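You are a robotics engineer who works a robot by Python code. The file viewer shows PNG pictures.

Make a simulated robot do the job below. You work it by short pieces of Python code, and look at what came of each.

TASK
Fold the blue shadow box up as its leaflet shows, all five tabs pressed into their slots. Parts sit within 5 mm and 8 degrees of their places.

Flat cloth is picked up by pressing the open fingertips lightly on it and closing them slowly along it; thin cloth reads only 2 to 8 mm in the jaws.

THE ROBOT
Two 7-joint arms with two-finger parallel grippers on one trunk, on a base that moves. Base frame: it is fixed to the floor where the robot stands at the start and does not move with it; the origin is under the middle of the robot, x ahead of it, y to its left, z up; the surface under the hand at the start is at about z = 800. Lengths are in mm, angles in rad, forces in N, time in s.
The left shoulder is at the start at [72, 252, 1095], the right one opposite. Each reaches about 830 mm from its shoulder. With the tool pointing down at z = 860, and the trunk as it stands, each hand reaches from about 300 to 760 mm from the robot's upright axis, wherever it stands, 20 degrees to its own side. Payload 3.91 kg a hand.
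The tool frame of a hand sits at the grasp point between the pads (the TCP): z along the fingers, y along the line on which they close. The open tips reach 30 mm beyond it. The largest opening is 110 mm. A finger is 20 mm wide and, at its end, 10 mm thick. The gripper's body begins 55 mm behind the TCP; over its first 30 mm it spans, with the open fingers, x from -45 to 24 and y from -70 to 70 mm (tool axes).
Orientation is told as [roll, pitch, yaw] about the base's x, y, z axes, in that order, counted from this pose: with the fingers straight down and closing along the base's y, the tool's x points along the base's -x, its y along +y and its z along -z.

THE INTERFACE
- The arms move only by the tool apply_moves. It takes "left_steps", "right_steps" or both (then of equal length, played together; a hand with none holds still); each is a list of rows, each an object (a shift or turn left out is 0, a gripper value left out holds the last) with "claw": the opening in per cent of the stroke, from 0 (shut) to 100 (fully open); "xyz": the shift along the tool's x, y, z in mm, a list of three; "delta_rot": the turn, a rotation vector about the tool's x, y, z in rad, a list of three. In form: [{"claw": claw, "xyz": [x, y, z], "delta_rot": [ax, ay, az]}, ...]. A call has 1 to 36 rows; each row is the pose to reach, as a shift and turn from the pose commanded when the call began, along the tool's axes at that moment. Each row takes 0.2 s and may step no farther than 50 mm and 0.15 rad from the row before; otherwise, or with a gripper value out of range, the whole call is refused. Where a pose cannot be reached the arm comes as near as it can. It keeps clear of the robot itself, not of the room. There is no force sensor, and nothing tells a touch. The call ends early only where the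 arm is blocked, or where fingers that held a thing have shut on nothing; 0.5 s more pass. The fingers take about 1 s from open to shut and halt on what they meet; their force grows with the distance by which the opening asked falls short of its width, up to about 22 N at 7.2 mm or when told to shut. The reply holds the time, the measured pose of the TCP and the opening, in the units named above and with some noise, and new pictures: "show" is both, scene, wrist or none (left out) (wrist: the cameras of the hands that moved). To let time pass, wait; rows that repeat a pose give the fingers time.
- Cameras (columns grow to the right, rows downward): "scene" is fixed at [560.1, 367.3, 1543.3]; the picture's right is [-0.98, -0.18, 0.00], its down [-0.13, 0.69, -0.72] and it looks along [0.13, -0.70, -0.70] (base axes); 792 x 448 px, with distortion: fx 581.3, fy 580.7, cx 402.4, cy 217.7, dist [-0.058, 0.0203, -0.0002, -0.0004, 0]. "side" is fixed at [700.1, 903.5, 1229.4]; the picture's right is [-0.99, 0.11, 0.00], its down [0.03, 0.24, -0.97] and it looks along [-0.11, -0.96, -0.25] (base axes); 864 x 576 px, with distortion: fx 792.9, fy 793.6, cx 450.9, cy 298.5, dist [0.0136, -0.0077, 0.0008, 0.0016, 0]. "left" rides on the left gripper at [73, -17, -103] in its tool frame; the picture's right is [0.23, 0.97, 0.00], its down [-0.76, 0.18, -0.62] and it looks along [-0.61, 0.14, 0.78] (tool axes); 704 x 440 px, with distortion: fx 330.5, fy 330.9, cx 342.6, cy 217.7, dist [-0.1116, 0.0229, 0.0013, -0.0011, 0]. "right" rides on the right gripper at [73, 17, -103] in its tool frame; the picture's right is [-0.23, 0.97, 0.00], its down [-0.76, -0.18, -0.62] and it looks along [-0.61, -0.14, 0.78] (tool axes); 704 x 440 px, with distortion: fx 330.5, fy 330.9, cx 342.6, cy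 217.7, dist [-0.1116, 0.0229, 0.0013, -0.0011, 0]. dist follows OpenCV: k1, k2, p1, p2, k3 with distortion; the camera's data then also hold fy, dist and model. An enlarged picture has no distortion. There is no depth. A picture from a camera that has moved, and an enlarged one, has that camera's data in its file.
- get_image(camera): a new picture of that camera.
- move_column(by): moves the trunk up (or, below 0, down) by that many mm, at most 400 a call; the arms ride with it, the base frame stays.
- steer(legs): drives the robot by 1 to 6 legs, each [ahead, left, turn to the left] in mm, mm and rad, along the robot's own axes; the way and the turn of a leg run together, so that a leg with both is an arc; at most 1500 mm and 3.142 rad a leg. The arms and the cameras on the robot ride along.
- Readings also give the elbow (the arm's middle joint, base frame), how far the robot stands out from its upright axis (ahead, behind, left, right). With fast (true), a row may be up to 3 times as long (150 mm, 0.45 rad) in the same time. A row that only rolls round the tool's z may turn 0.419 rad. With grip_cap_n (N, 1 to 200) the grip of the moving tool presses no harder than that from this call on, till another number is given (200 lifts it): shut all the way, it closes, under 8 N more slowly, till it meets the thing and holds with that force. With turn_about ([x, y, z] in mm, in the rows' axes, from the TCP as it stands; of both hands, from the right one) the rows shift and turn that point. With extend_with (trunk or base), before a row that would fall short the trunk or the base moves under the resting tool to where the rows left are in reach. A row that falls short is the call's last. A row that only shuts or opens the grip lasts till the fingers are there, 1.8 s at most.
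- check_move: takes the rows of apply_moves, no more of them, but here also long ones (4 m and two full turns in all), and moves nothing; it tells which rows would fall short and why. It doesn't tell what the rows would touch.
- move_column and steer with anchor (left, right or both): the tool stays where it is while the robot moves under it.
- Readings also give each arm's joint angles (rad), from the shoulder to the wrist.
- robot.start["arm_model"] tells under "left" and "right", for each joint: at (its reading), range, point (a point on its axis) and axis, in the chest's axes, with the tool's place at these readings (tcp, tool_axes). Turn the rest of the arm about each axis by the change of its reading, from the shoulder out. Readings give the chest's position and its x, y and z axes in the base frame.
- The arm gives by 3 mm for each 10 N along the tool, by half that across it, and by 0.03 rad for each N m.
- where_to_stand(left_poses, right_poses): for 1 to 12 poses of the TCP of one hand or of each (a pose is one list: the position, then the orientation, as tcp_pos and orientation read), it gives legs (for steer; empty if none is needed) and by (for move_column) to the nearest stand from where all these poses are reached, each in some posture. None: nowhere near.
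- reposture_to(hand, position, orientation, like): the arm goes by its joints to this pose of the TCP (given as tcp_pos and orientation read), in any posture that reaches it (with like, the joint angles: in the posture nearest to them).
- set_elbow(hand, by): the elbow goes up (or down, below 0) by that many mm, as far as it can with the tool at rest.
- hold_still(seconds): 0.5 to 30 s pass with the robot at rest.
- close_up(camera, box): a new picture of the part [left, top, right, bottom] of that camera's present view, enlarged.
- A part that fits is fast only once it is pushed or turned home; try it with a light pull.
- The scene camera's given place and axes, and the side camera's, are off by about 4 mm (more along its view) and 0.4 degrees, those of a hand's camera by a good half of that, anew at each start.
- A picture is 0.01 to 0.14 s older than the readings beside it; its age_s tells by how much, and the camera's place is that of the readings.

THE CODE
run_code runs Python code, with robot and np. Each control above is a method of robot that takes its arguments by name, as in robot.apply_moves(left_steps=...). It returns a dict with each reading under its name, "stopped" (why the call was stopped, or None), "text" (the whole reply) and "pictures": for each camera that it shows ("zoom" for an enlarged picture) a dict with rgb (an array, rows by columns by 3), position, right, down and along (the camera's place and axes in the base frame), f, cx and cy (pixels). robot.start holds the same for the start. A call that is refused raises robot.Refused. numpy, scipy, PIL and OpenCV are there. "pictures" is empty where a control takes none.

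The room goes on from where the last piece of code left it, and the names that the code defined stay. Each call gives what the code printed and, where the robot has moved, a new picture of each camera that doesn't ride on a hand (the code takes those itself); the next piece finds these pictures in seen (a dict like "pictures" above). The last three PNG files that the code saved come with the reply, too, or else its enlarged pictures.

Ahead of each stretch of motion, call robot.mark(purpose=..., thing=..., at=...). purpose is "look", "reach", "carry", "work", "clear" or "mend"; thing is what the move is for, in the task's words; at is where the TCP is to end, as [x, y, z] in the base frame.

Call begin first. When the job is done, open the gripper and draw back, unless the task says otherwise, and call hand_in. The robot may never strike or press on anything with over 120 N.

Request:
begin()

```text
The code runs in /workdir/runs/start0.
t: 0.0
left_tcp_pos: [456.9, -28.0, 1045.7]
left_orientation: [0.0, -0.001, 0.0]
left_grip_width: 109.9
left_joint angles: [2.286, 0.134, -1.372, 1.569, -1.379, 1.792, -1.667]
left_elbow: [397.8, 267.4, 1163.3]
right_tcp_pos: [420.4, -426.8, 1070.6]
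right_orientation: [0.0, -0.001, 0.001]
right_grip_width: 110.1
right_joint angles: [0.297, 2.037, 0.426, 1.895, 2.053, -1.574, 0.478]
right_elbow: [135.8, -543.4, 1245.2]
trunk travel left (down, up): [-359.0, 155.0]
robot x, y, heading: [-1.3, -0.6, 0.0]
stands out: [505.0, 304.0, 329.0, 622.0]
chest position: [55.0, 0.6, 1105.0]
chest axes: [[0.8648, 0.0, -0.5021], [0.0, 1.0, 0.0], [0.5021, 0.0, 0.8648]]
at 0 s; pictures: scene, side
```

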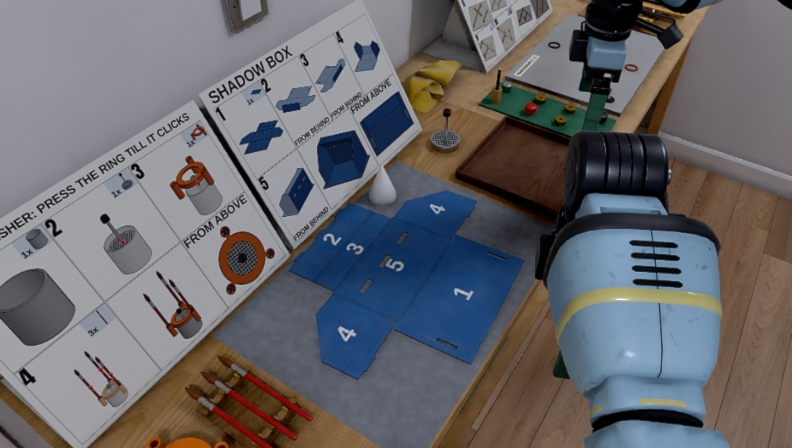

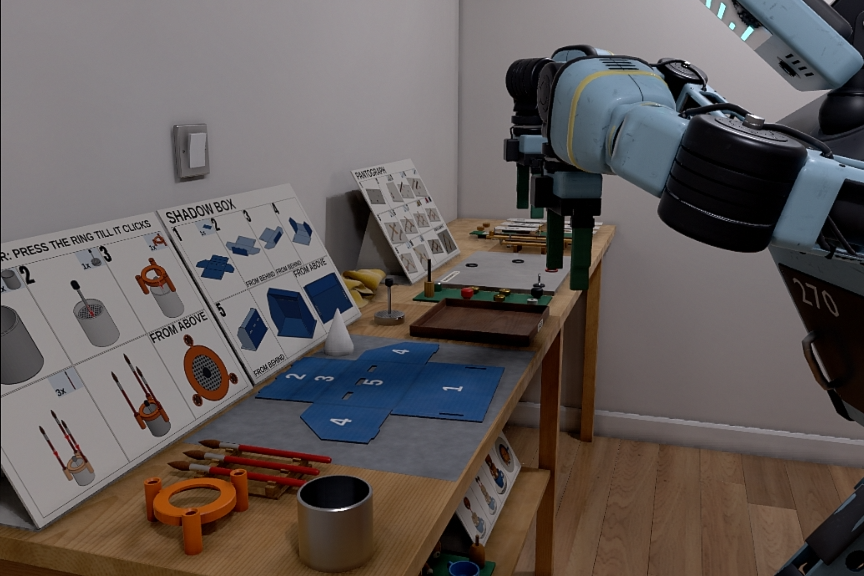

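```python
from PIL import Image
def sv(p,name):
    Image.fromarray(np.asarray(p['rgb']).astype('uint8')).save(name)
r=robot.close_up(camera='scene',box=[190,0,430,260]); print(r['text']); sv(r['pictures']['zoom'],'a.png')
r=robot.close_up(camera='side',box=[150,180,370,390]); sv(r['pictures']['zoom'],'b.png')
r=robot.close_up(camera='scene',box=[270,170,550,400]); sv(r['pictures']['zoom'],'c.png')
print(r['pictures']['zoom'].keys(), r['pictures']['zoom']['rgb'].shape)
print(robot.start.keys())
```

```text
1.70 times; it has an f, cx and cy of its own
dict_keys(['position', 'right', 'down', 'along', 'f', 'cx', 'cy', 'age_s', 'rgb']) (447, 792, 3)
dict_keys(['stopped', 'text', 't', 'left_tcp_pos', 'left_orientation', 'left_grip_width', 'left_joint angles', 'left_elbow', 'right_tcp_pos', 'right_orientation', 'right_grip_width', 'right_joint angles', 'right_elbow', 'trunk travel left (down, up)', 'robot x, y, heading', 'stands out', 'chest position', 'chest axes', 'pictures', 'arm_model'])
at 0 s; pictures: a.png, b.png, c.png
```

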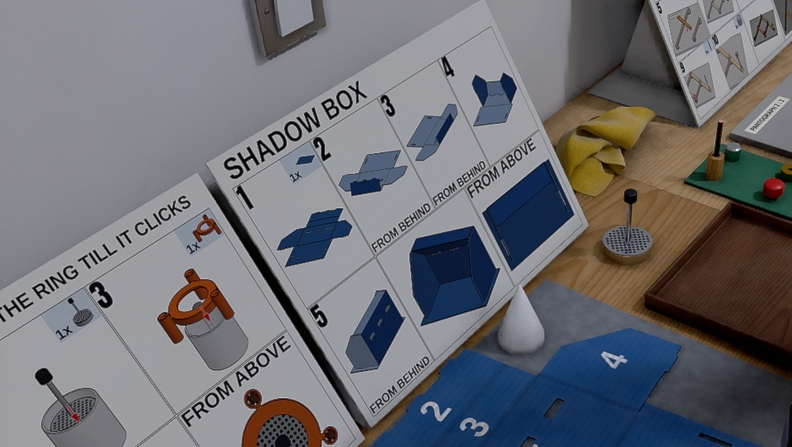

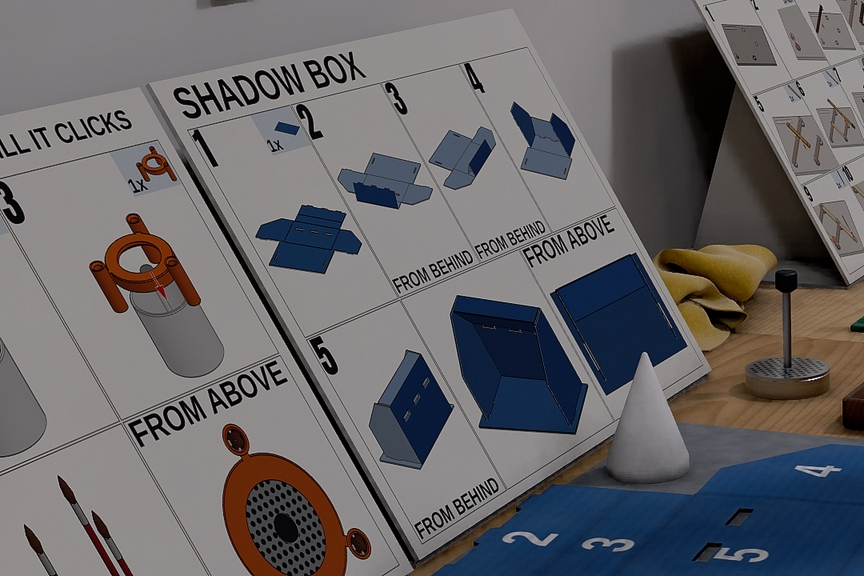

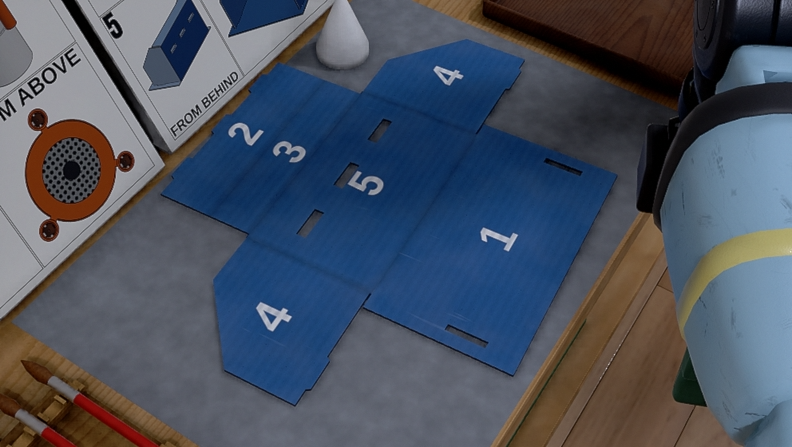

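```python
def cu(cam,box,name=None):
    r=robot.close_up(camera=cam,box=box); p=r['pictures']['zoom']
    if name: sv(p,name)
    return p
cu('side',[215,200,323,272],'a.png')
cu('side',[225,275,355,360],'b.png')
cu('scene',[265,35,397,120],'c.png')
```

```text
at 0 s; pictures: a.png, b.png, c.png
```

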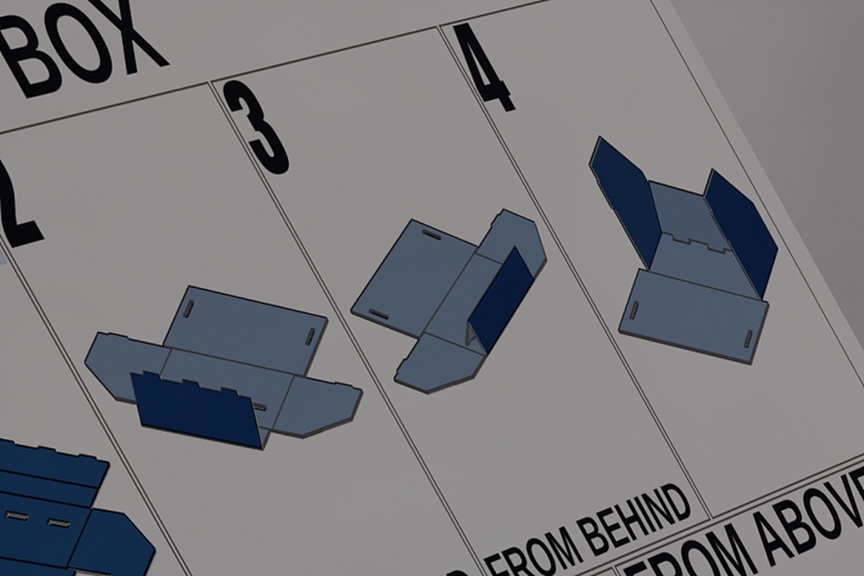

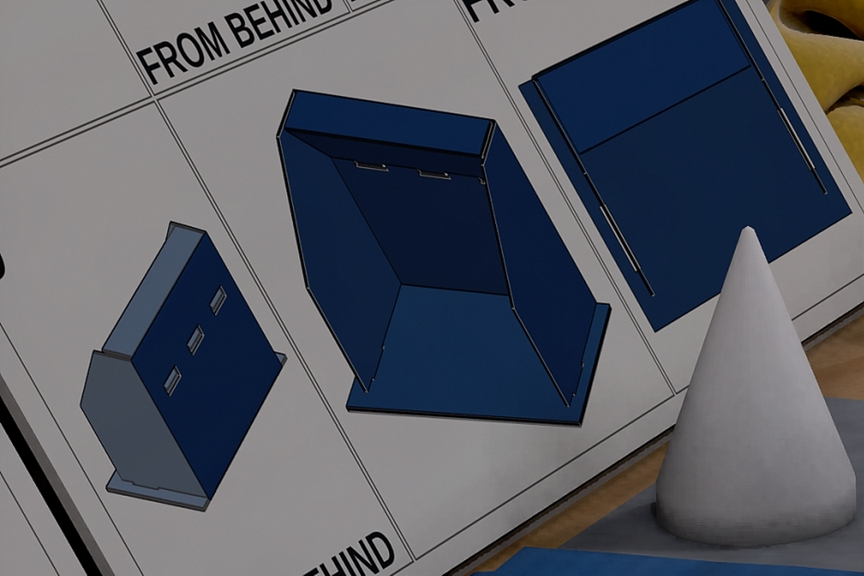

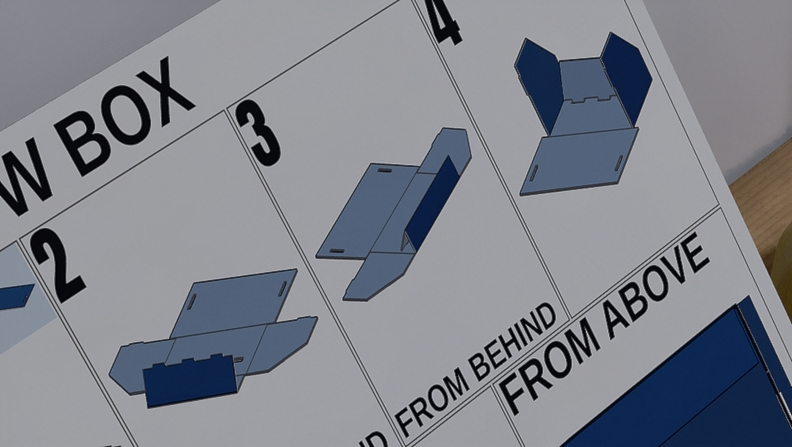

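```python
L0=robot.get_image(camera='left'); R0=robot.get_image(camera='right')
print(L0['text']); 
for k,v in L0['pictures']['left'].items():
    if k!='rgb': print(k,v)
sv(L0['pictures']['left'],'a.png'); sv(R0['pictures']['right'],'b.png')
print(robot.start['arm_model'])
print({k:v for k,v in robot.start['pictures']['scene'].items() if k!='rgb'})
print({k:v for k,v in robot.start['pictures']['side'].items() if k!='rgb'})
```

```text
taken
position [ 382.8  -43.7 1148.8]
right [-2.283e-01  9.736e-01 -3.000e-04]
down [0.7623 0.179  0.622 ]
along [ 0.6057  0.1417 -0.783 ]
f 330.5
cx 342.6
cy 217.7
fy 330.9
dist [-0.1116  0.0229  0.0013 -0.0011  0.    ]
model radial
age_s 0.054
{'left': {'at': [2.28551, 0.13456, -1.37096, 1.56905, -1.37951, 1.79245, -1.66679], 'range': [[-1.15192, 2.96706], [-0.40143, 2.56563], [-2.56563, 2.56563], [0.03491, 2.51327], [-2.86234, 2.86234], [-2.00713, 2.00713], [-3.00197, 3.00197]], 'point': [[20.0, 182.0, 0.0], [20.0, 252.0, 0.0], [94.7, 265.4, 64.8], [268.2, 267.5, 223.2], [287.7, 176.1, 266.0], [281.6, -26.7, 315.6], [309.2, -26.7, 268.0]], 'axis': [[0.0, -1.0, 0.0], [-0.6554, 0.0, 0.7553], [-0.7484, -0.1341, -0.6495], [0.6625, -0.1967, -0.7228], [0.0295, 0.971, -0.2372], [0.8608, 0.0959, 0.4998], [-0.5021, 0.0, 0.8648]], 'slides': [False, False, False, False, False, False, False], 'tcp': [377.0, -26.7, 151.3], 'tool_axes': [[-0.8648, -0.0001, -0.5021], [-0.0001, 1.0, -0.0001], [0.5021, 0.0, -0.8648]]}, 'right': {'at': [0.29653, 2.03662, 0.42516, 1.8949, 2.05181, -1.57464, 0.47822], 'range': [[-1.15192, 2.96706], [-0.40143, 2.56563], [-2.56563, 2.56563], [0.03491, 2.51327], [-2.86234, 2.86234], [-2.00713, 2.00713], [-3.00197, 3.00197]], 'point': [[20.0, -182.0, 0.0], [20.0, -252.0, 0.0], [6.9, -341.2, 42.9], [-0.8, -543.8, 161.5], [78.0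, -522.2, 223.8], [238.0, -426.1, 317.8], [265.6, -426.1, 270.2]], 'axis': [[0.0, -1.0, 0.0], [-0.9563, 0.0, -0.2923], [-0.1313, -0.8935, 0.4295], [-0.6324, 0.4091, 0.6578], [0.7655, 0.4602, 0.4497], [0.3978, -0.8878, 0.2313], [0.5028, 0.0001, -0.8644]], 'slides': [False, False, False, False, False, False, False], 'tcp': [333.5, -426.1, 153.5], 'tool_axes': [[-0.8644, 0.0, -0.5028], [0.0, 1.0, 0.0001], [0.5028, 0.0001, -0.8644]]}}
{'position': array([ 560.1,  367.3, 1543.3]), 'right': array([-0.9838, -0.1792,  0.    ]), 'down': array([-0.1251,  0.6868, -0.716 ]), 'along': array([ 0.1283, -0.7044, -0.6981]), 'f': 581.3, 'cx': 402.4, 'cy': 217.7, 'fy': 580.7, 'dist': array([-0.058 ,  0.0203, -0.0002, -0.0004,  0.    ]), 'model': 'radial', 'age_s': 0.044}
{'position': array([ 700.1,  903.5, 1229.4]), 'right': array([-0.994 ,  0.1092,  0.    ]), 'down': array([ 0.0269,  0.245 , -0.9691]), 'along': array([-0.1058, -0.9634, -0.2465]), 'f': 792.9, 'cx': 450.9, 'cy': 298.5, 'fy': 793.6, 'dist': array([ 0.0136, -0.0077,  0.0008,  0.0016,  0.    ]), 'model': 'radial', 'age_s': 0.037}
at 0 s; pictures: a.png, b.png
```

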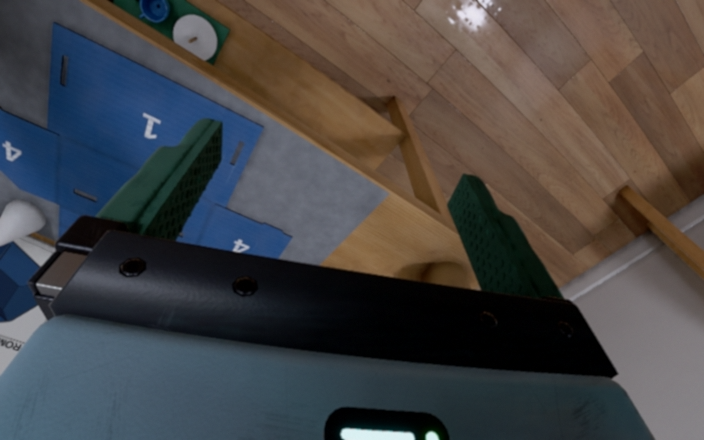

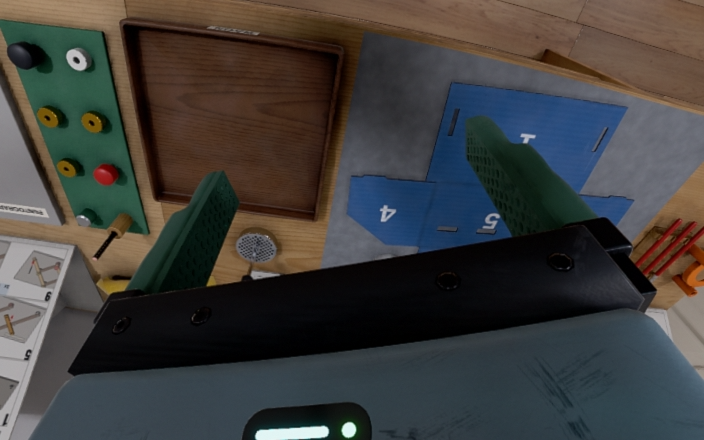

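```python
import cv2
from scipy.spatial.transform import Rotation as Rot
def camK(p):
    return np.array([[p['f'],0,p['cx']],[0,p.get('fy',p['f']),p['cy']],[0,0,1.]]), np.array(p.get('dist',np.zeros(5)),float)
def camR(p): return np.array([p['right'],p['down'],p['along']],float)
def proj(p,X):
    X=np.asarray(X,float); sh=X.shape[:-1]; X=X.reshape(-1,3)
    Xc=(X-np.array(p['position']))@camR(p).T
    K,d=camK(p)
    x=Xc[:,0]/Xc[:,2]; y=Xc[:,1]/Xc[:,2]; r2=x*x+y*y
    rad=1+d[0]*r2+d[1]*r2*r2+d[4]*r2**3
    xd=x*rad+2*d[2]*x*y+d[3]*(r2+2*x*x); yd=y*rad+d[2]*(r2+2*y*y)+2*d[3]*x*y
    uv=np.stack([K[0,0]*xd+K[0,2],K[1,1]*yd+K[1,2]],-1)
    uv[(Xc[:,2]<=1)|(r2>4)]=-1e4
    return uv.reshape(sh+(2,))
def ray(p,uv):
    K,d=camK(p)
    n=cv2.undistortPointsIter(np.array([[uv]],float),K,d,None,None,(3,100,1e-10)).reshape(2)
    v=camR(p).T@np.array([n[0],n[1],1.]); return np.array(p['position'],float),v/np.linalg.norm(v)
def onz(p,uv,z):
    o,v=ray(p,uv); return o+v*(z-o[2])/v[2]
def tri(obs):
    A=np.zeros((3,3)); b=np.zeros(3); rs=[]
    for p,uv in obs:
        o,v=ray(p,uv); M=np.eye(3)-np.outer(v,v); A+=M; b+=M@o; rs.append((o,v))
    X=np.linalg.solve(A,b)
    return X,[round(float(np.linalg.norm(np.cross(X-o,v))),1) for o,v in rs]
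def ortho(p,z,x0,x1,y0,y1,s=2):
    # picture: up = +x, left = +y
    xs=np.arange(x1,x0,-1/s); ys=np.arange(y1,y0,-1/s)
    X,Y=np.meshgrid(xs,ys,indexing='ij')
    uv=proj(p,np.stack([X,Y,np.full_like(X,z)],-1)).astype('float32')
    im=cv2.remap(np.ascontiguousarray(p['rgb']).astype('uint8'),uv[...,0],uv[...,1],cv2.INTER_CUBIC)
    for x in range(int(np.ceil(x0/50))*50,int(x1),50):
        cv2.line(im,(0,int((x1-x)*s)),(12,int((x1-x)*s)),(255,255,0),1); cv2.putText(im,str(x),(14,int((x1-x)*s)+4),0,0.4,(255,255,0))
    for y in range(int(np.ceil(y0/50))*50,int(y1),50):
        cv2.line(im,(int((y1-y)*s),0),(int((y1-y)*s),12),(255,255,0),1); cv2.putText(im,str(y),(int((y1-y)*s)-12,24),0,0.4,(255,255,0))
    return im
S0=robot.start['pictures']
Image.fromarray(ortho(S0['scene'],803,350,950,-650,150,1.2)).save('a.png')
zs=cu('scene',[280,180,540,390],'b.png'); zd=cu('side',[245,320,515,460],'c.png')
```

```text
at 0 s; pictures: a.png, b.png, c.png
```

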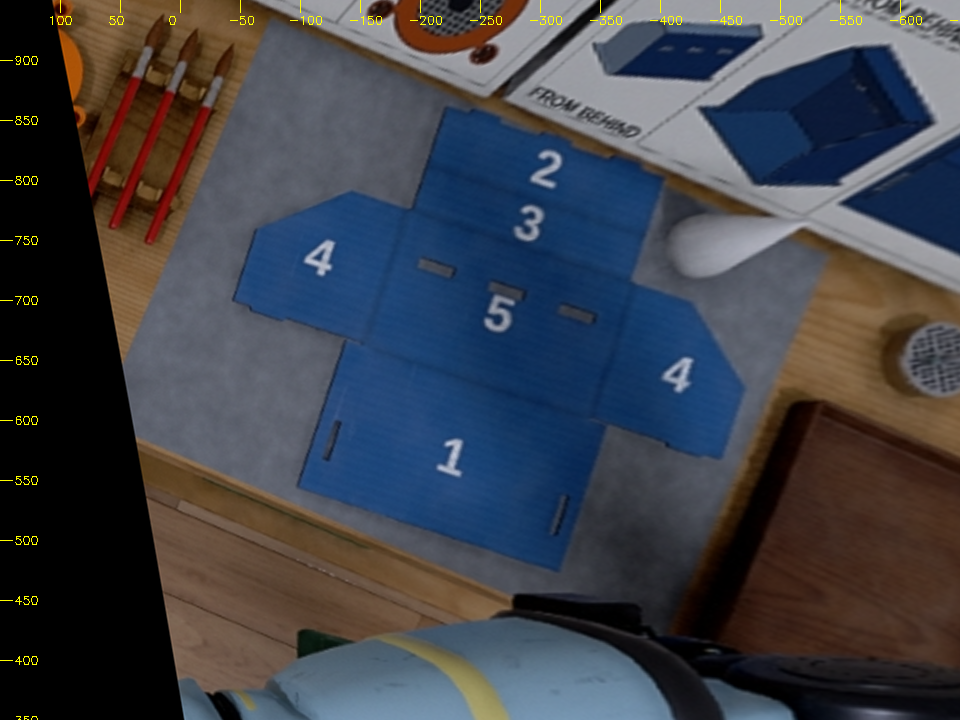

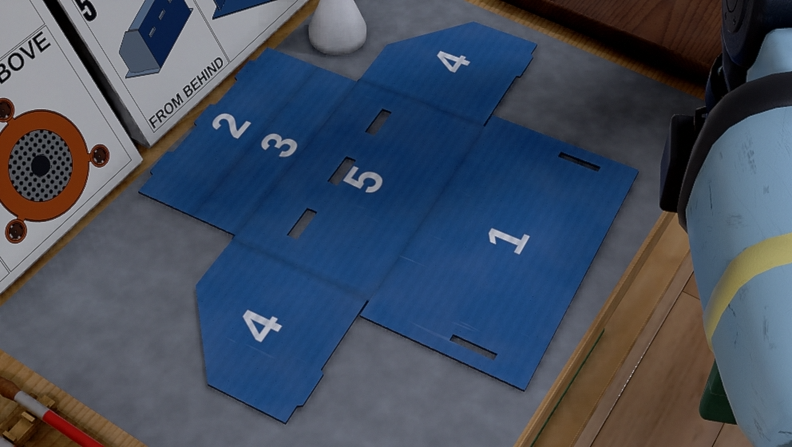

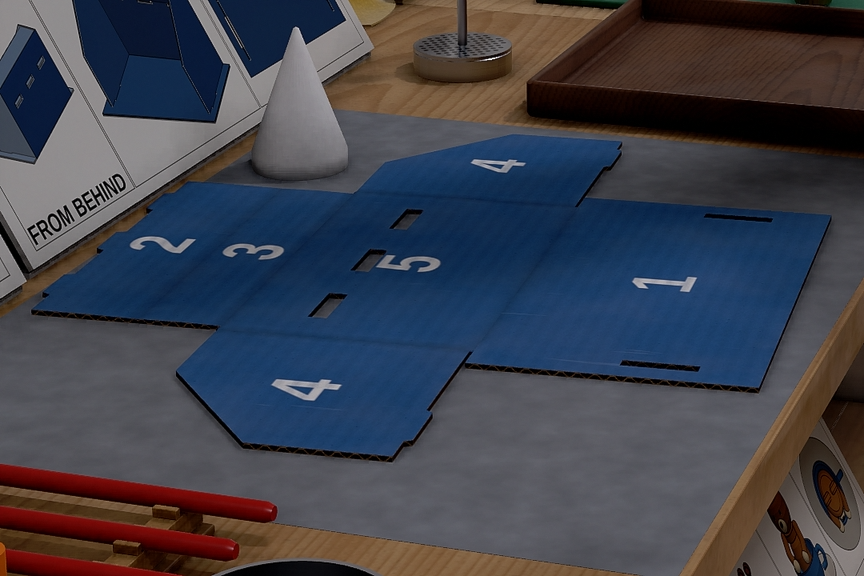

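```python
np.set_printoptions(precision=1,suppress=True)
pts={'fl':((526,388),(759,386)),'fr':((638,170),(831,215)),'l1':((286,421),(393,456)),'l2':((207,382),(244,442)),'l3':((195,286),(176,371)),
'r1':((537,44),(620,141)),'r2':((474,22),(516,134)),'r3':((386,44),(385,161)),'2l':((138,190),(32,309)),'2r':((270,48),(188,181))}
for k,(a,b) in pts.items():
    print(k,*tri([(zs,a),(zd,b)]))
z1=cu('side',[245,340,389,436],'a.png'); z2=cu('side',[290,370,434,466],'b.png'); z3=cu('side',[375,335,519,431],'c.png')
```

```text
fl [ 544.3 -103.8  796.6] [1.8, 1.8]
fr [ 474.2 -321.6  796.3] [1.9, 1.9]
l1 [701.9 -49.1 796.6] [1.6, 1.6]
l2 [762.6 -68.3 797.1] [1.2, 1.2]
l3 [ 794.9 -145.7  797.2] [2.0, 2.0]
r1 [ 569.5 -458.5  796.2] [3.2, 3.2]
r2 [ 628.  -477.3  796.5] [2.3, 2.3]
r3 [ 702.2 -432.9  797.2] [2.5, 2.5]
2l [ 866.7 -228.2  796.9] [2.2, 2.2]
2r [ 805.8 -411.1  796. ] [4.3, 4.3]
at 0 s; pictures: a.png, b.png, c.png
```

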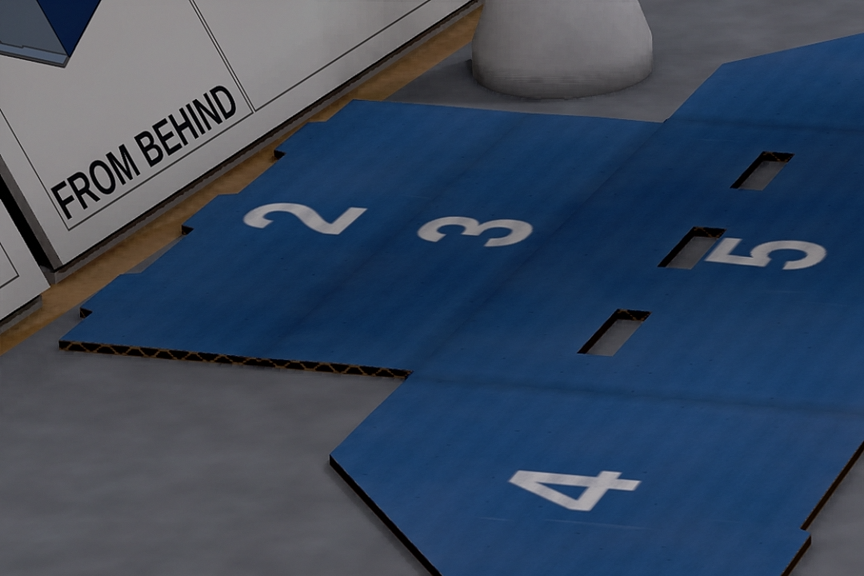

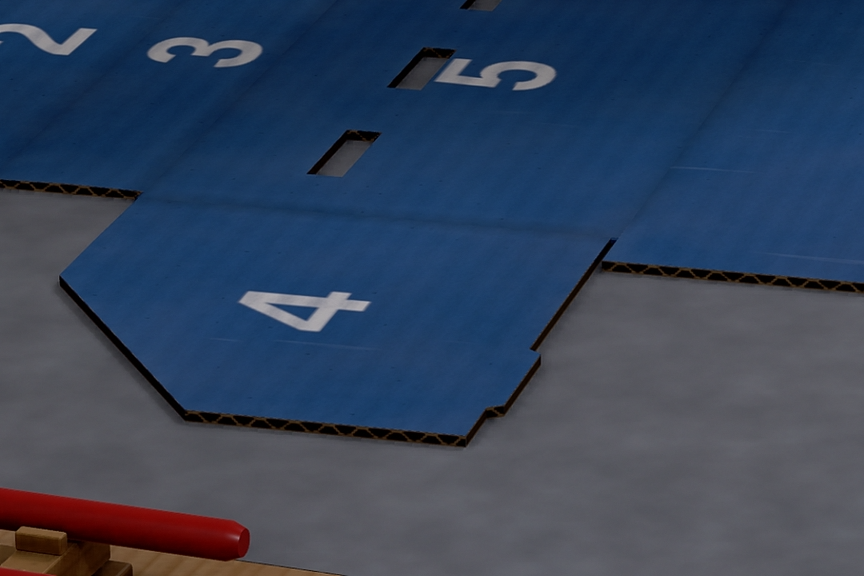

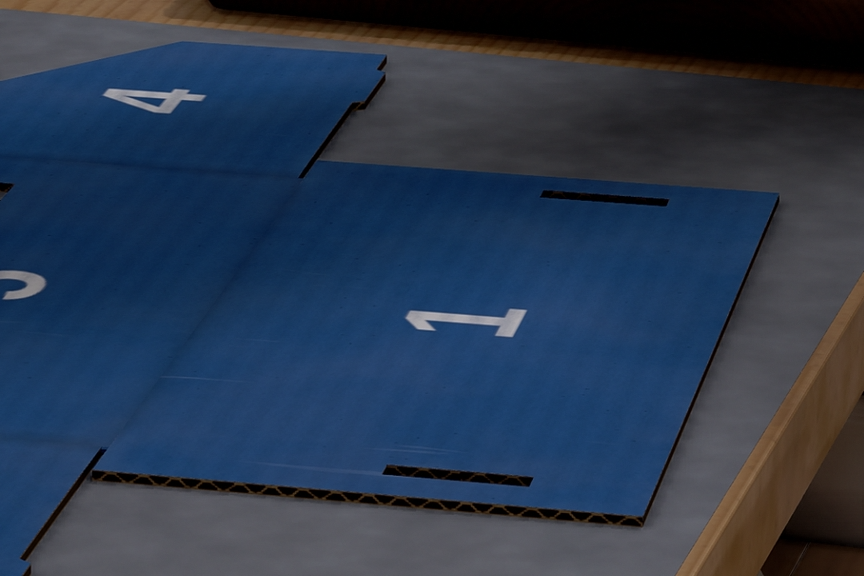

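```python
f1=cu('side',[490,150,706,294],'a.png'); f2=cu('scene',[270,200,402,275],'b.png'); f3=cu('left',[90,100,290,250],'c.png')
```

```text
at 0 s; pictures: a.png, b.png, c.png
```

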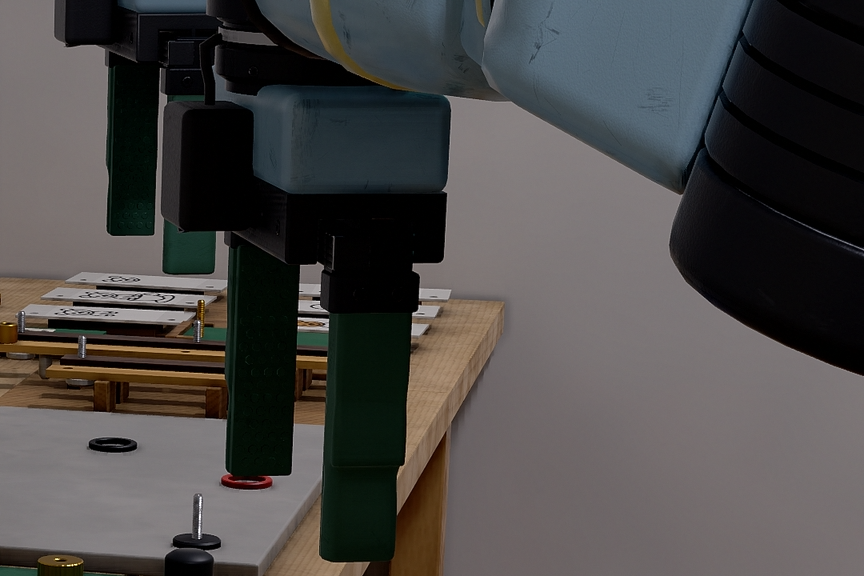

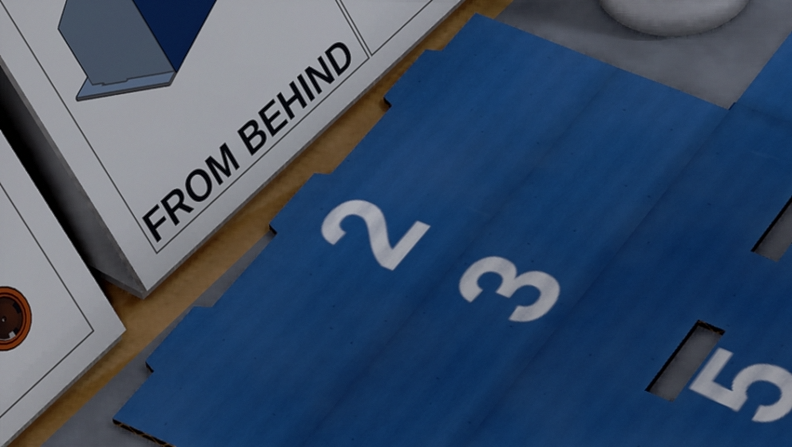

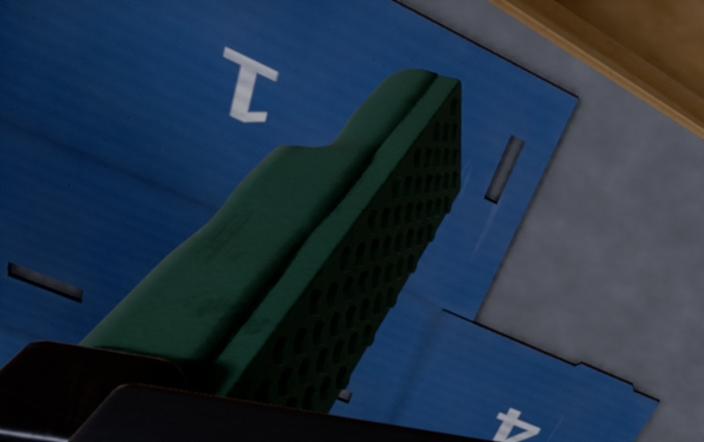

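```python
hl=cu('left',[0,10,320,270],'a.png'); hr=cu('right',[335,65,655,265],'b.png')
for p in (hl,hr,zs,zd): print({k:v for k,v in p.items() if k!='rgb'})
```

```text
{'position': array([ 382.8,  -43.7, 1148.8]), 'right': array([-0.2,  1. , -0. ]), 'down': array([0.8, 0.2, 0.6]), 'along': array([ 0.6,  0.1, -0.8]), 'f': 491.4, 'cx': 626.9, 'cy': 355.6, 'age_s': 0.054}
{'position': array([ 347.2, -408.8, 1173.9]), 'right': array([0.2, 1. , 0. ]), 'down': array([ 0.8, -0.2,  0.6]), 'along': array([ 0.6, -0.1, -0.8]), 'f': 643.4, 'cx': 14.9, 'cy': 338.8, 'age_s': 0.051}
{'position': array([ 560.1,  367.3, 1543.3]), 'right': array([-1. , -0.2,  0. ]), 'down': array([-0.1,  0.7, -0.7]), 'along': array([ 0.1, -0.7, -0.7]), 'f': 1227.0, 'cx': 379.5, 'cy': 79.9, 'age_s': 0.044}
{'position': array([ 700.1,  903.5, 1229.4]), 'right': array([-1. ,  0.1,  0. ]), 'down': array([ 0. ,  0.2, -1. ]), 'along': array([-0.1, -1. , -0.2]), 'f': 2537.7, 'cx': 658.9, 'cy': -4.4, 'age_s': 0.037}
at 0 s; pictures: a.png, b.png
```

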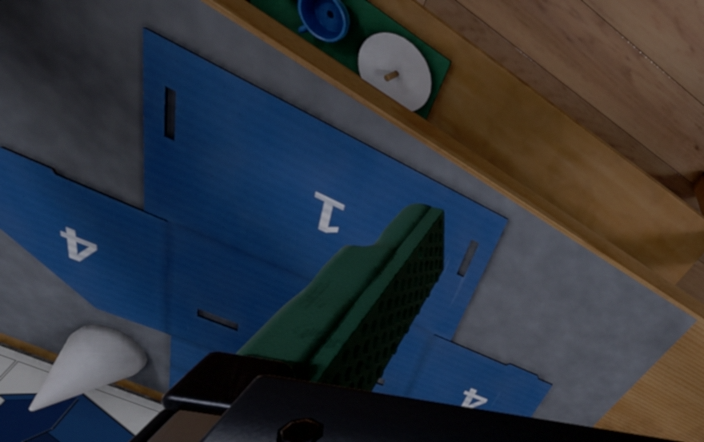

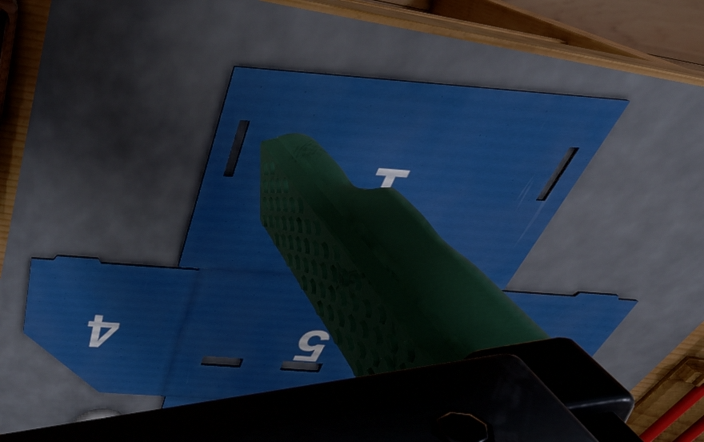

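```python
from scipy.optimize import least_squares
obs={k:[('scene',zs,a),('side',zd,b)] for k,(a,b) in pts.items()}
def add(cam,p,d):
    for k,uv in d.items(): obs.setdefault(k,[]).append((cam,p,uv))
add('left',hl,{'fr':(145,29),'fl':(507,218),'l1':(551,384),'cone':(30,410),'sr':(170,113),'sl':(468,258),'br':(217,320)})
add('right',hr,{'fr':(235,67),'fl':(628,100),'l1':(637,301),'r1':(31,259),'r2':(24,329),'r3':(97,392),'sr':(237,148),'sl':(558,174),'br':(222,362),'bm':(301,367)})
add('scene',zs,{'sr':(579,161),'sl':(474,347),'br':(379,121),'bm':(342,170),'bl':(303,223)})
add('side',zd,{'sr':(739,217),'sl':(660,365),'br':(407,219),'bm':(369,260),'bl':(328,306),'cone':(297,27)})
Lp=np.array(robot.start['left_tcp_pos']); Rp=np.array(robot.start['right_tcp_pos'])
known=[('side',f1,(261,475),Lp+[0,-55,-30]),('side',f1,(131,235),Rp+[0,-55,-30]),('side',f1,(357,561),Lp+[0,63,-30])]
def corr(p,c):
    q=dict(p); Rm=camR(p); q['position']=np.array(p['position'])+Rm.T@c[:3]
    R2=(Rm.T@Rot.from_rotvec(c[3:]).as_matrix()).T
    q['right'],q['down'],q['along']=R2; return q
cams=['scene','side','left','right']; names=list(obs)
X0=np.array([tri([(p,uv) for _,p,uv in obs[k]])[0] for k in names])
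def res(x):
    C={c:x[6*i:6*i+6] for i,c in enumerate(cams)}; z=x[24]; X=x[25:].reshape(-1,3); r=[]
    for k,Xk in zip(names,X):
        for c,p,uv in obs[k]: r+=list((proj(corr(p,C[c]),Xk)-uv)/1.0)
        if k!='cone': r.append((Xk[2]-z)/0.2)
    for c,p,uv,Xk in known: r+=list((proj(corr(p,C[c]),Xk)-uv)/2.5)
    for c in cams:
        s=1 if c in('scene','side') else .55
        r+=list(C[c][:3]/(np.array([2.5,2.5,5])*s))+list(C[c][3:]/(np.radians(.3)*s))
    return np.array(r)
sol=least_squares(res,np.r_[np.zeros(24),798,X0.ravel()],x_scale='jac')
CC={c:sol.x[6*i:6*i+6] for i,c in enumerate(cams)}
for c in cams: print(c,CC[c][:3],np.degrees(CC[c][3:]).round(2).tolist())
cov=np.linalg.inv(sol.jac.T@sol.jac)
print('z',sol.x[24],np.sqrt(cov[24,24]),sol.cost)
P=dict(zip(names,sol.x[25:].reshape(-1,3)))
for k in P: print(k,P[k])
vv=(P['fl']-P['fr'])+(P['l1']-P['r1'])+(P['l2']-P['r2'])+(P['l3']-P['r3']); yaw=np.arctan2(-vv[0],vv[1]); print(np.degrees(yaw))
U=np.array([np.cos(yaw),np.sin(yaw),0]); V=np.array([-np.sin(yaw),np.cos(yaw),0]); O=(P['fl']+P['fr'])/2
for k in P: print(k,round((P[k]-O)@U,1),round((P[k]-O)@V,1))
def ortho2(p,O,U,V,u0,u1,v0,v1,s=2):
    us=np.arange(u1,u0,-1/s); vs=np.arange(v1,v0,-1/s)
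    A,B=np.meshgrid(us,vs,indexing='ij')
    uv=proj(p,O+A[...,None]*U+B[...,None]*V).astype('float32')
    im=cv2.remap(np.ascontiguousarray(p['rgb']).astype('uint8'),uv[...,0],uv[...,1],cv2.INTER_CUBIC)
    im=np.clip(im*1.6,0,255).astype('uint8')
    for x in range(int(np.ceil(u0/20))*20,int(u1),20):
        cv2.line(im,(0,int((u1-x)*s)),(12,int((u1-x)*s)),(255,255,0),1); cv2.putText(im,str(x),(14,int((u1-x)*s)+4),0,0.4,(255,255,0))
    for y in range(int(np.ceil(v0/20))*20,int(v1),20):
        cv2.line(im,(int((v1-y)*s),0),(int((v1-y)*s),12),(255,255,0),1); cv2.putText(im,str(y),(int((v1-y)*s)-12,24),0,0.35,(255,255,0))
    return im
Image.fromarray(ortho2(corr(zs,CC['scene']),O,U,V,-60,400,-260,260,2)).save('a.png')
```

```text
scene [-0.3  1.6 -3.9] [0.07, -0.29, -0.16]
side [-1.8 -0.7  1. ] [0.1, 0.08, -0.21]
left [-1.1  1.   0.1] [-0.01, 0.05, 0.02]
right [0.1 0.6 0.8] [-0.04, -0.07, -0.03]
z 802.62548317813 0.9808451446531463 16.471552452053622
fl [546.5 -97.6 802.6]
fr [ 477.4 -314.5  802.6]
l1 [702.7 -42.7 802.6]
l2 [762.9 -61.7 802.6]
l3 [ 795.4 -138.8  802.6]
r1 [ 572.4 -450.6  802.6]
r2 [ 630.  -468.6  802.6]
r3 [ 703.9 -425.8  802.6]
2l [ 866.7 -220.2  802.6]
2r [ 807.4 -401.6  802.6]
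cone [ 749.3 -430.2  878.8]
sr [ 524.6 -315.   802.7]
sl [ 586.1 -124.1  802.7]
br [ 693.3 -329.5  802.7]
bm [ 712.4 -270.5  802.6]
bl [ 731.1 -211.3  802.6]
-17.817200309174563
fl -0.3 113.8
fr 0.3 -113.8
l1 131.7 213.9
l2 194.8 214.2
l3 249.3 150.7
r1 132.4 -214.3
r2 192.7 -213.8
r3 250.0 -150.5
2l 342.1 95.1
2r 341.2 -95.8
cone 294.5 -140.8
sr 45.4 -99.9
sl 45.5 100.7
br 210.4 -62.0
bm 210.6 0.0
bl 210.3 62.1
at 0 s; pictures: a.png
```

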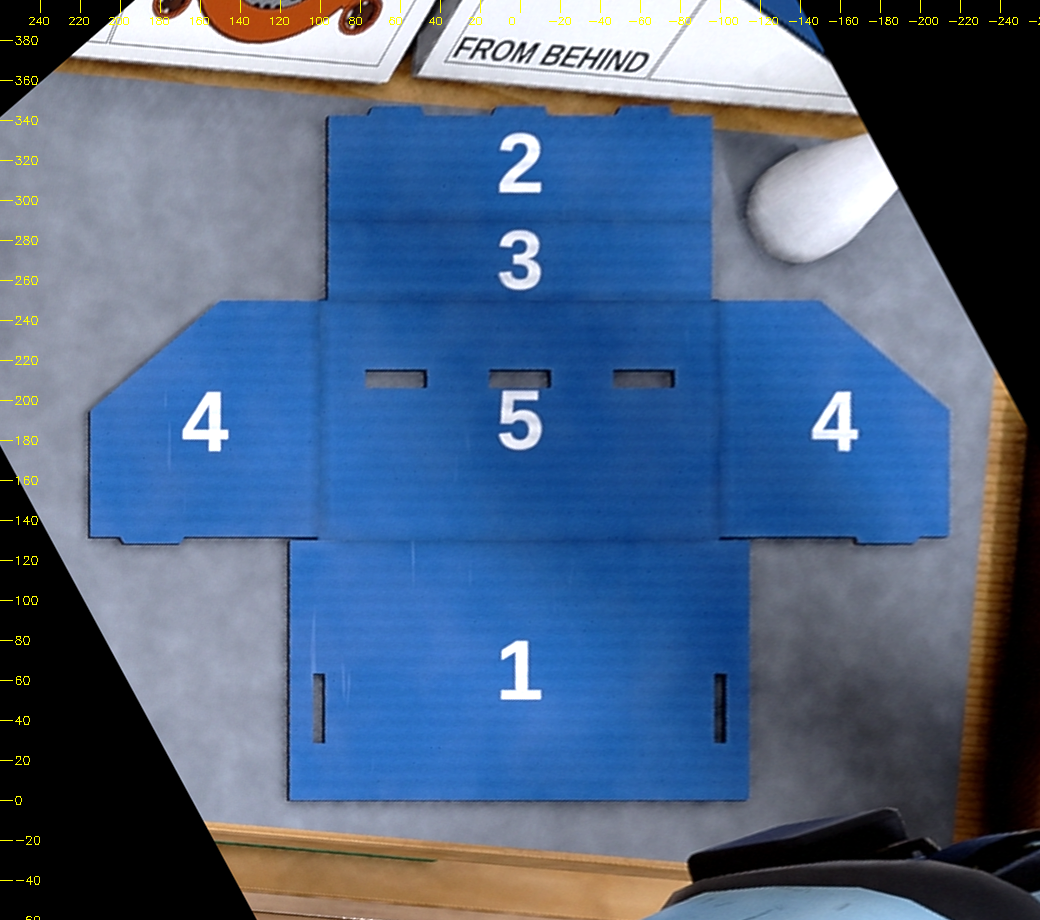

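```python
Z=np.array([0,0,1.])
O0=np.array([O[0],O[1],800.0]); B=np.array([U,V,Z]).T   # work frame: u away, v left, h above 800
def W(p): return O0+B@np.asarray(p,float)
def Bk(X): return B.T@(np.asarray(X,float)-O0)
R0m=np.diag([-1.,1,-1])
def Rori(o): return Rot.from_euler('xyz',o).as_matrix()@R0m
def oriR(R): return Rot.from_matrix(R@R0m.T).as_euler('xyz')
def rot(ax,deg): return Rot.from_rotvec(np.asarray(ax,float)*np.radians(deg)).as_matrix()
def Rt(yaw=0,lean_u=0,lean_v=0):
    # lean_u>0: top of the hand leans to +u ; lean_v>0: top leans to +v
    return B@rot([0,1,0],lean_u)@rot([1,0,0],-lean_v)@rot([0,0,1],yaw)@R0m
def pose(pt,R,off=(0,0,30)):
    return W(pt)-R@np.asarray(off,float),R
def pl(ps): return [float(x) for x in ps[0]]+[float(x) for x in oriR(ps[1])]
sc=corr(S0['scene'],CC['scene']); sd=corr(S0['side'],CC['side'])
for n,a,b in [('leaf bl',(294,248),(254,384)),('leaf br',(422,130),(361,314)),('leaf tl',(200,94),(156,210)),('leaf tr',(361,0),(289,183))]:
    X,e=tri([(sc,a),(sd,b)]); print(n,Bk(X),e)
hrc=corr(R0['pictures']['right'],CC['right'])
for n,a,b in [('tray far',(456,170),(410,325))]:
    X,e=tri([(sc,a),(sd,b),(hrc,(318,220))]); print(n,Bk(X),e)
X,e=tri([(sd,(531,336)),(hrc,(343,47))]); print('tray near',Bk(X),e)
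print('robot',Bk([0,0,0]))
Lps=[pose((343,31,0),Rt(-90,-3),(0,40,30)),pose((250,31,20),Rt(-90,0),(0,20,30)),pose((165,215,0),Rt(0,0,-3),(0,40,30)),pose((185,100,50),Rt(0,30)),pose((80,100,55),Rt(0,-60))]
Rps=[pose((165,0,10),Rt(0,-45)),pose((165,0,10),Rt(0,-45)),pose((165,-215,0),Rt(0,0,3),(0,-40,30)),pose((185,-100,50),Rt(0,30)),pose((80,-100,55),Rt(0,-60))]
r=robot.where_to_stand(left_poses=[pl(p) for p in Lps],right_poses=[pl(p) for p in Rps]); print(r['text'])
AM=robot.start['arm_model']
def fk(h,q):
    m=AM[h]; Rm=np.eye(3); t=np.zeros(3); pts=[]
    for i in range(7):
        a=np.array(m['axis'][i]); a=a/np.linalg.norm(a); p=np.array(m['point'][i]); pts.append(Rm@p+t)
        Ri=Rot.from_rotvec(a*(q[i]-m['at'][i])).as_matrix()
        t=t+Rm@(p-Ri@p); Rm=Rm@Ri
    return Rm@np.array(m['tcp'])+t, Rm@np.array(m['tool_axes']).T, np.array(pts)
CA=np.array(robot.start['chest axes']).T; CP=np.array(robot.start['chest position'])
for h in('left','right'):
    p,Rm,pp=fk(h,robot.start[h+'_joint angles']); print(CP+CA@p,oriR(CA@Rm).round(3).tolist()); print(CP+pp@CA.T)
```

```text
leaf bl [363.1  51.5   4.7] [0.8, 0.8]
leaf br [ 324.3 -360.8    7.6] [0.9, 0.9]
leaf tl [510.9  37.7 264.4] [1.6, 1.6]
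leaf tr [ 468.3 -367.7  265.3] [1.5, 1.5]
tray far [ 195.  -254.5   22.2] [0.8, 1.2, 1.8]
tray near [ -29.1 -237.9   21.1] [0.7, 0.7]
robot [-550.4   39.5 -800. ]
legs: [[225.0, -300.0, 0.0], [0.0, 0.0, -0.262]]
by: 100.0
[ 456.8  -26.3 1046.4] [0.001, 0.0, -0.001]
[[  72.3  182.6 1095. ]
 [  72.3  252.6 1095. ]
 [ 169.4  265.9 1113.5]
 [ 399.   267.9 1163.5]
 [ 437.3  176.5 1190.6]
 [ 456.9  -26.4 1236.4]
 [ 456.8  -26.4 1181.3]]
[ 420.6 -425.1 1070.8] [0.001, -0.002, 0.001]
[[  72.3 -181.4 1095. ]
 [  72.3 -251.4 1095. ]
 [  82.5 -340.6 1138.7]
 [ 135.3 -543.1 1245.2]
 [ 234.7 -521.5 1259.6]
 [ 420.3 -425.3 1260.8]
 [ 420.3 -425.2 1205.8]]
at 0 s; pictures: scene, side
```

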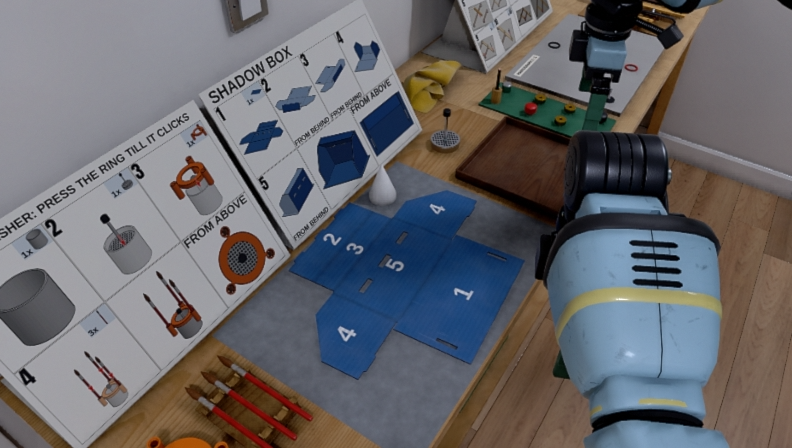

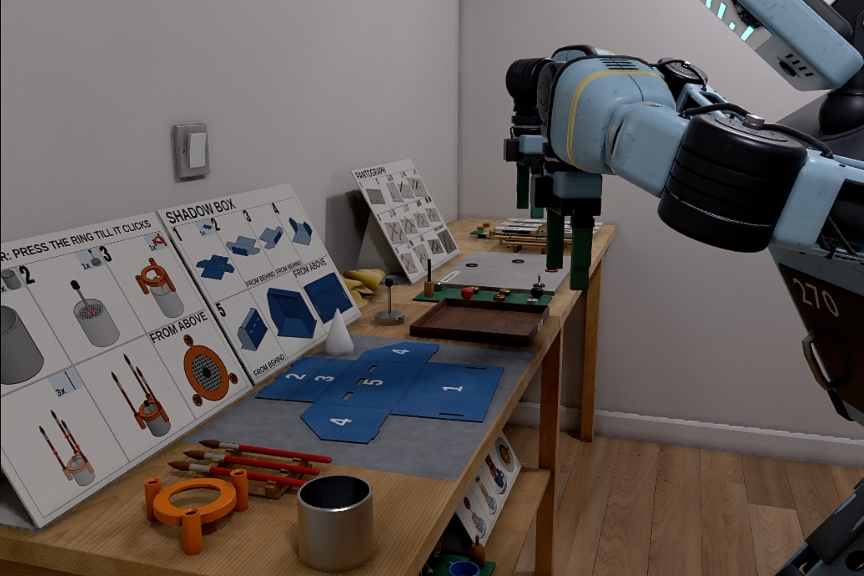

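```python
u1=cu('side',[430,300,864,576]); im=np.clip((u1['rgb']/255.)**0.6*255,0,255).astype('uint8'); Image.fromarray(im).save('a.png')
hlc=corr(L0['pictures']['left'],CC['left'])
Image.fromarray(L0['pictures']['left']['rgb']).resize((1408,880),Image.BICUBIC).save('b.png')
for uv in [(778,572),(864,480),(772,255),(850,410)]:
    o,v=ray(sd,uv); print(uv,[o+v*(y-o[1])/v[1] for y in(80,0,-80)])
for uv in [(549,470),(510,576)]:
    print(uv,[Bk(onz(sd,uv,z)) for z in (300,400,500,600)])
for uv in [(403,135),(245,5),(375,175)]:
    print(uv,[Bk(onz(hlc,uv,z)) for z in (300,400,500,600)])
print('leg',Bk(onz(hlc,(393,98),0)),Bk(onz(hlc,(622,188),0)))
```

```text
(778, 572) [array([202.8,  80. , 663.3]), array([154.2,   0. , 608.1]), array([105.6, -80. , 553. ])]
(864, 480) [array([106.5,  80. , 782.6]), array([ 48.6,   0. , 739.1]), array([ -9.4, -80. , 695.6])]
(772, 255) [array([ 252.7,   80. , 1062.2]), array([ 209. ,    0. , 1045.8]), array([ 165.3,  -80. , 1029.5])]
(850, 410) [array([136.4,  80. , 874.3]), array([ 81.4,   0. , 839.7]), array([ 26.4, -80. , 805.1])]
(549, 470) [array([ -34.5, -779.8, -500. ]), array([ -47.8, -576.2, -400. ]), array([ -61.1, -372.6, -300. ]), array([ -74.5, -169. , -200. ])]
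(510, 576) [array([   3.9, -293.8, -500. ]), array([ -13.5, -142.4, -400. ]), array([ -31. ,    8.9, -300. ]), array([ -48.4,  160.2, -200. ])]
(403, 135) [array([  70.6,  455.7, -500. ]), array([  42.1,  415.5, -400. ]), array([  13.6,  375.3, -300. ]), array([ -14.9,  335.2, -200. ])]
(245, 5) [array([  -5.2,  -41.4, -500. ]), array([ -24.7,  -23. , -400. ]), array([ -44.3,   -4.7, -300. ]), array([ -63.9,   13.7, -200. ])]
(375, 175) [array([ 217.6,  462. , -500. ]), array([ 171.8,  421.1, -400. ]), array([ 126. ,  380.2, -300. ]), array([  80.2,  339.2, -200. ])]
leg [  61.8  461.6 -800. ] [-182.5 1572.7 -800. ]
at 0 s; pictures: a.png, b.png
```

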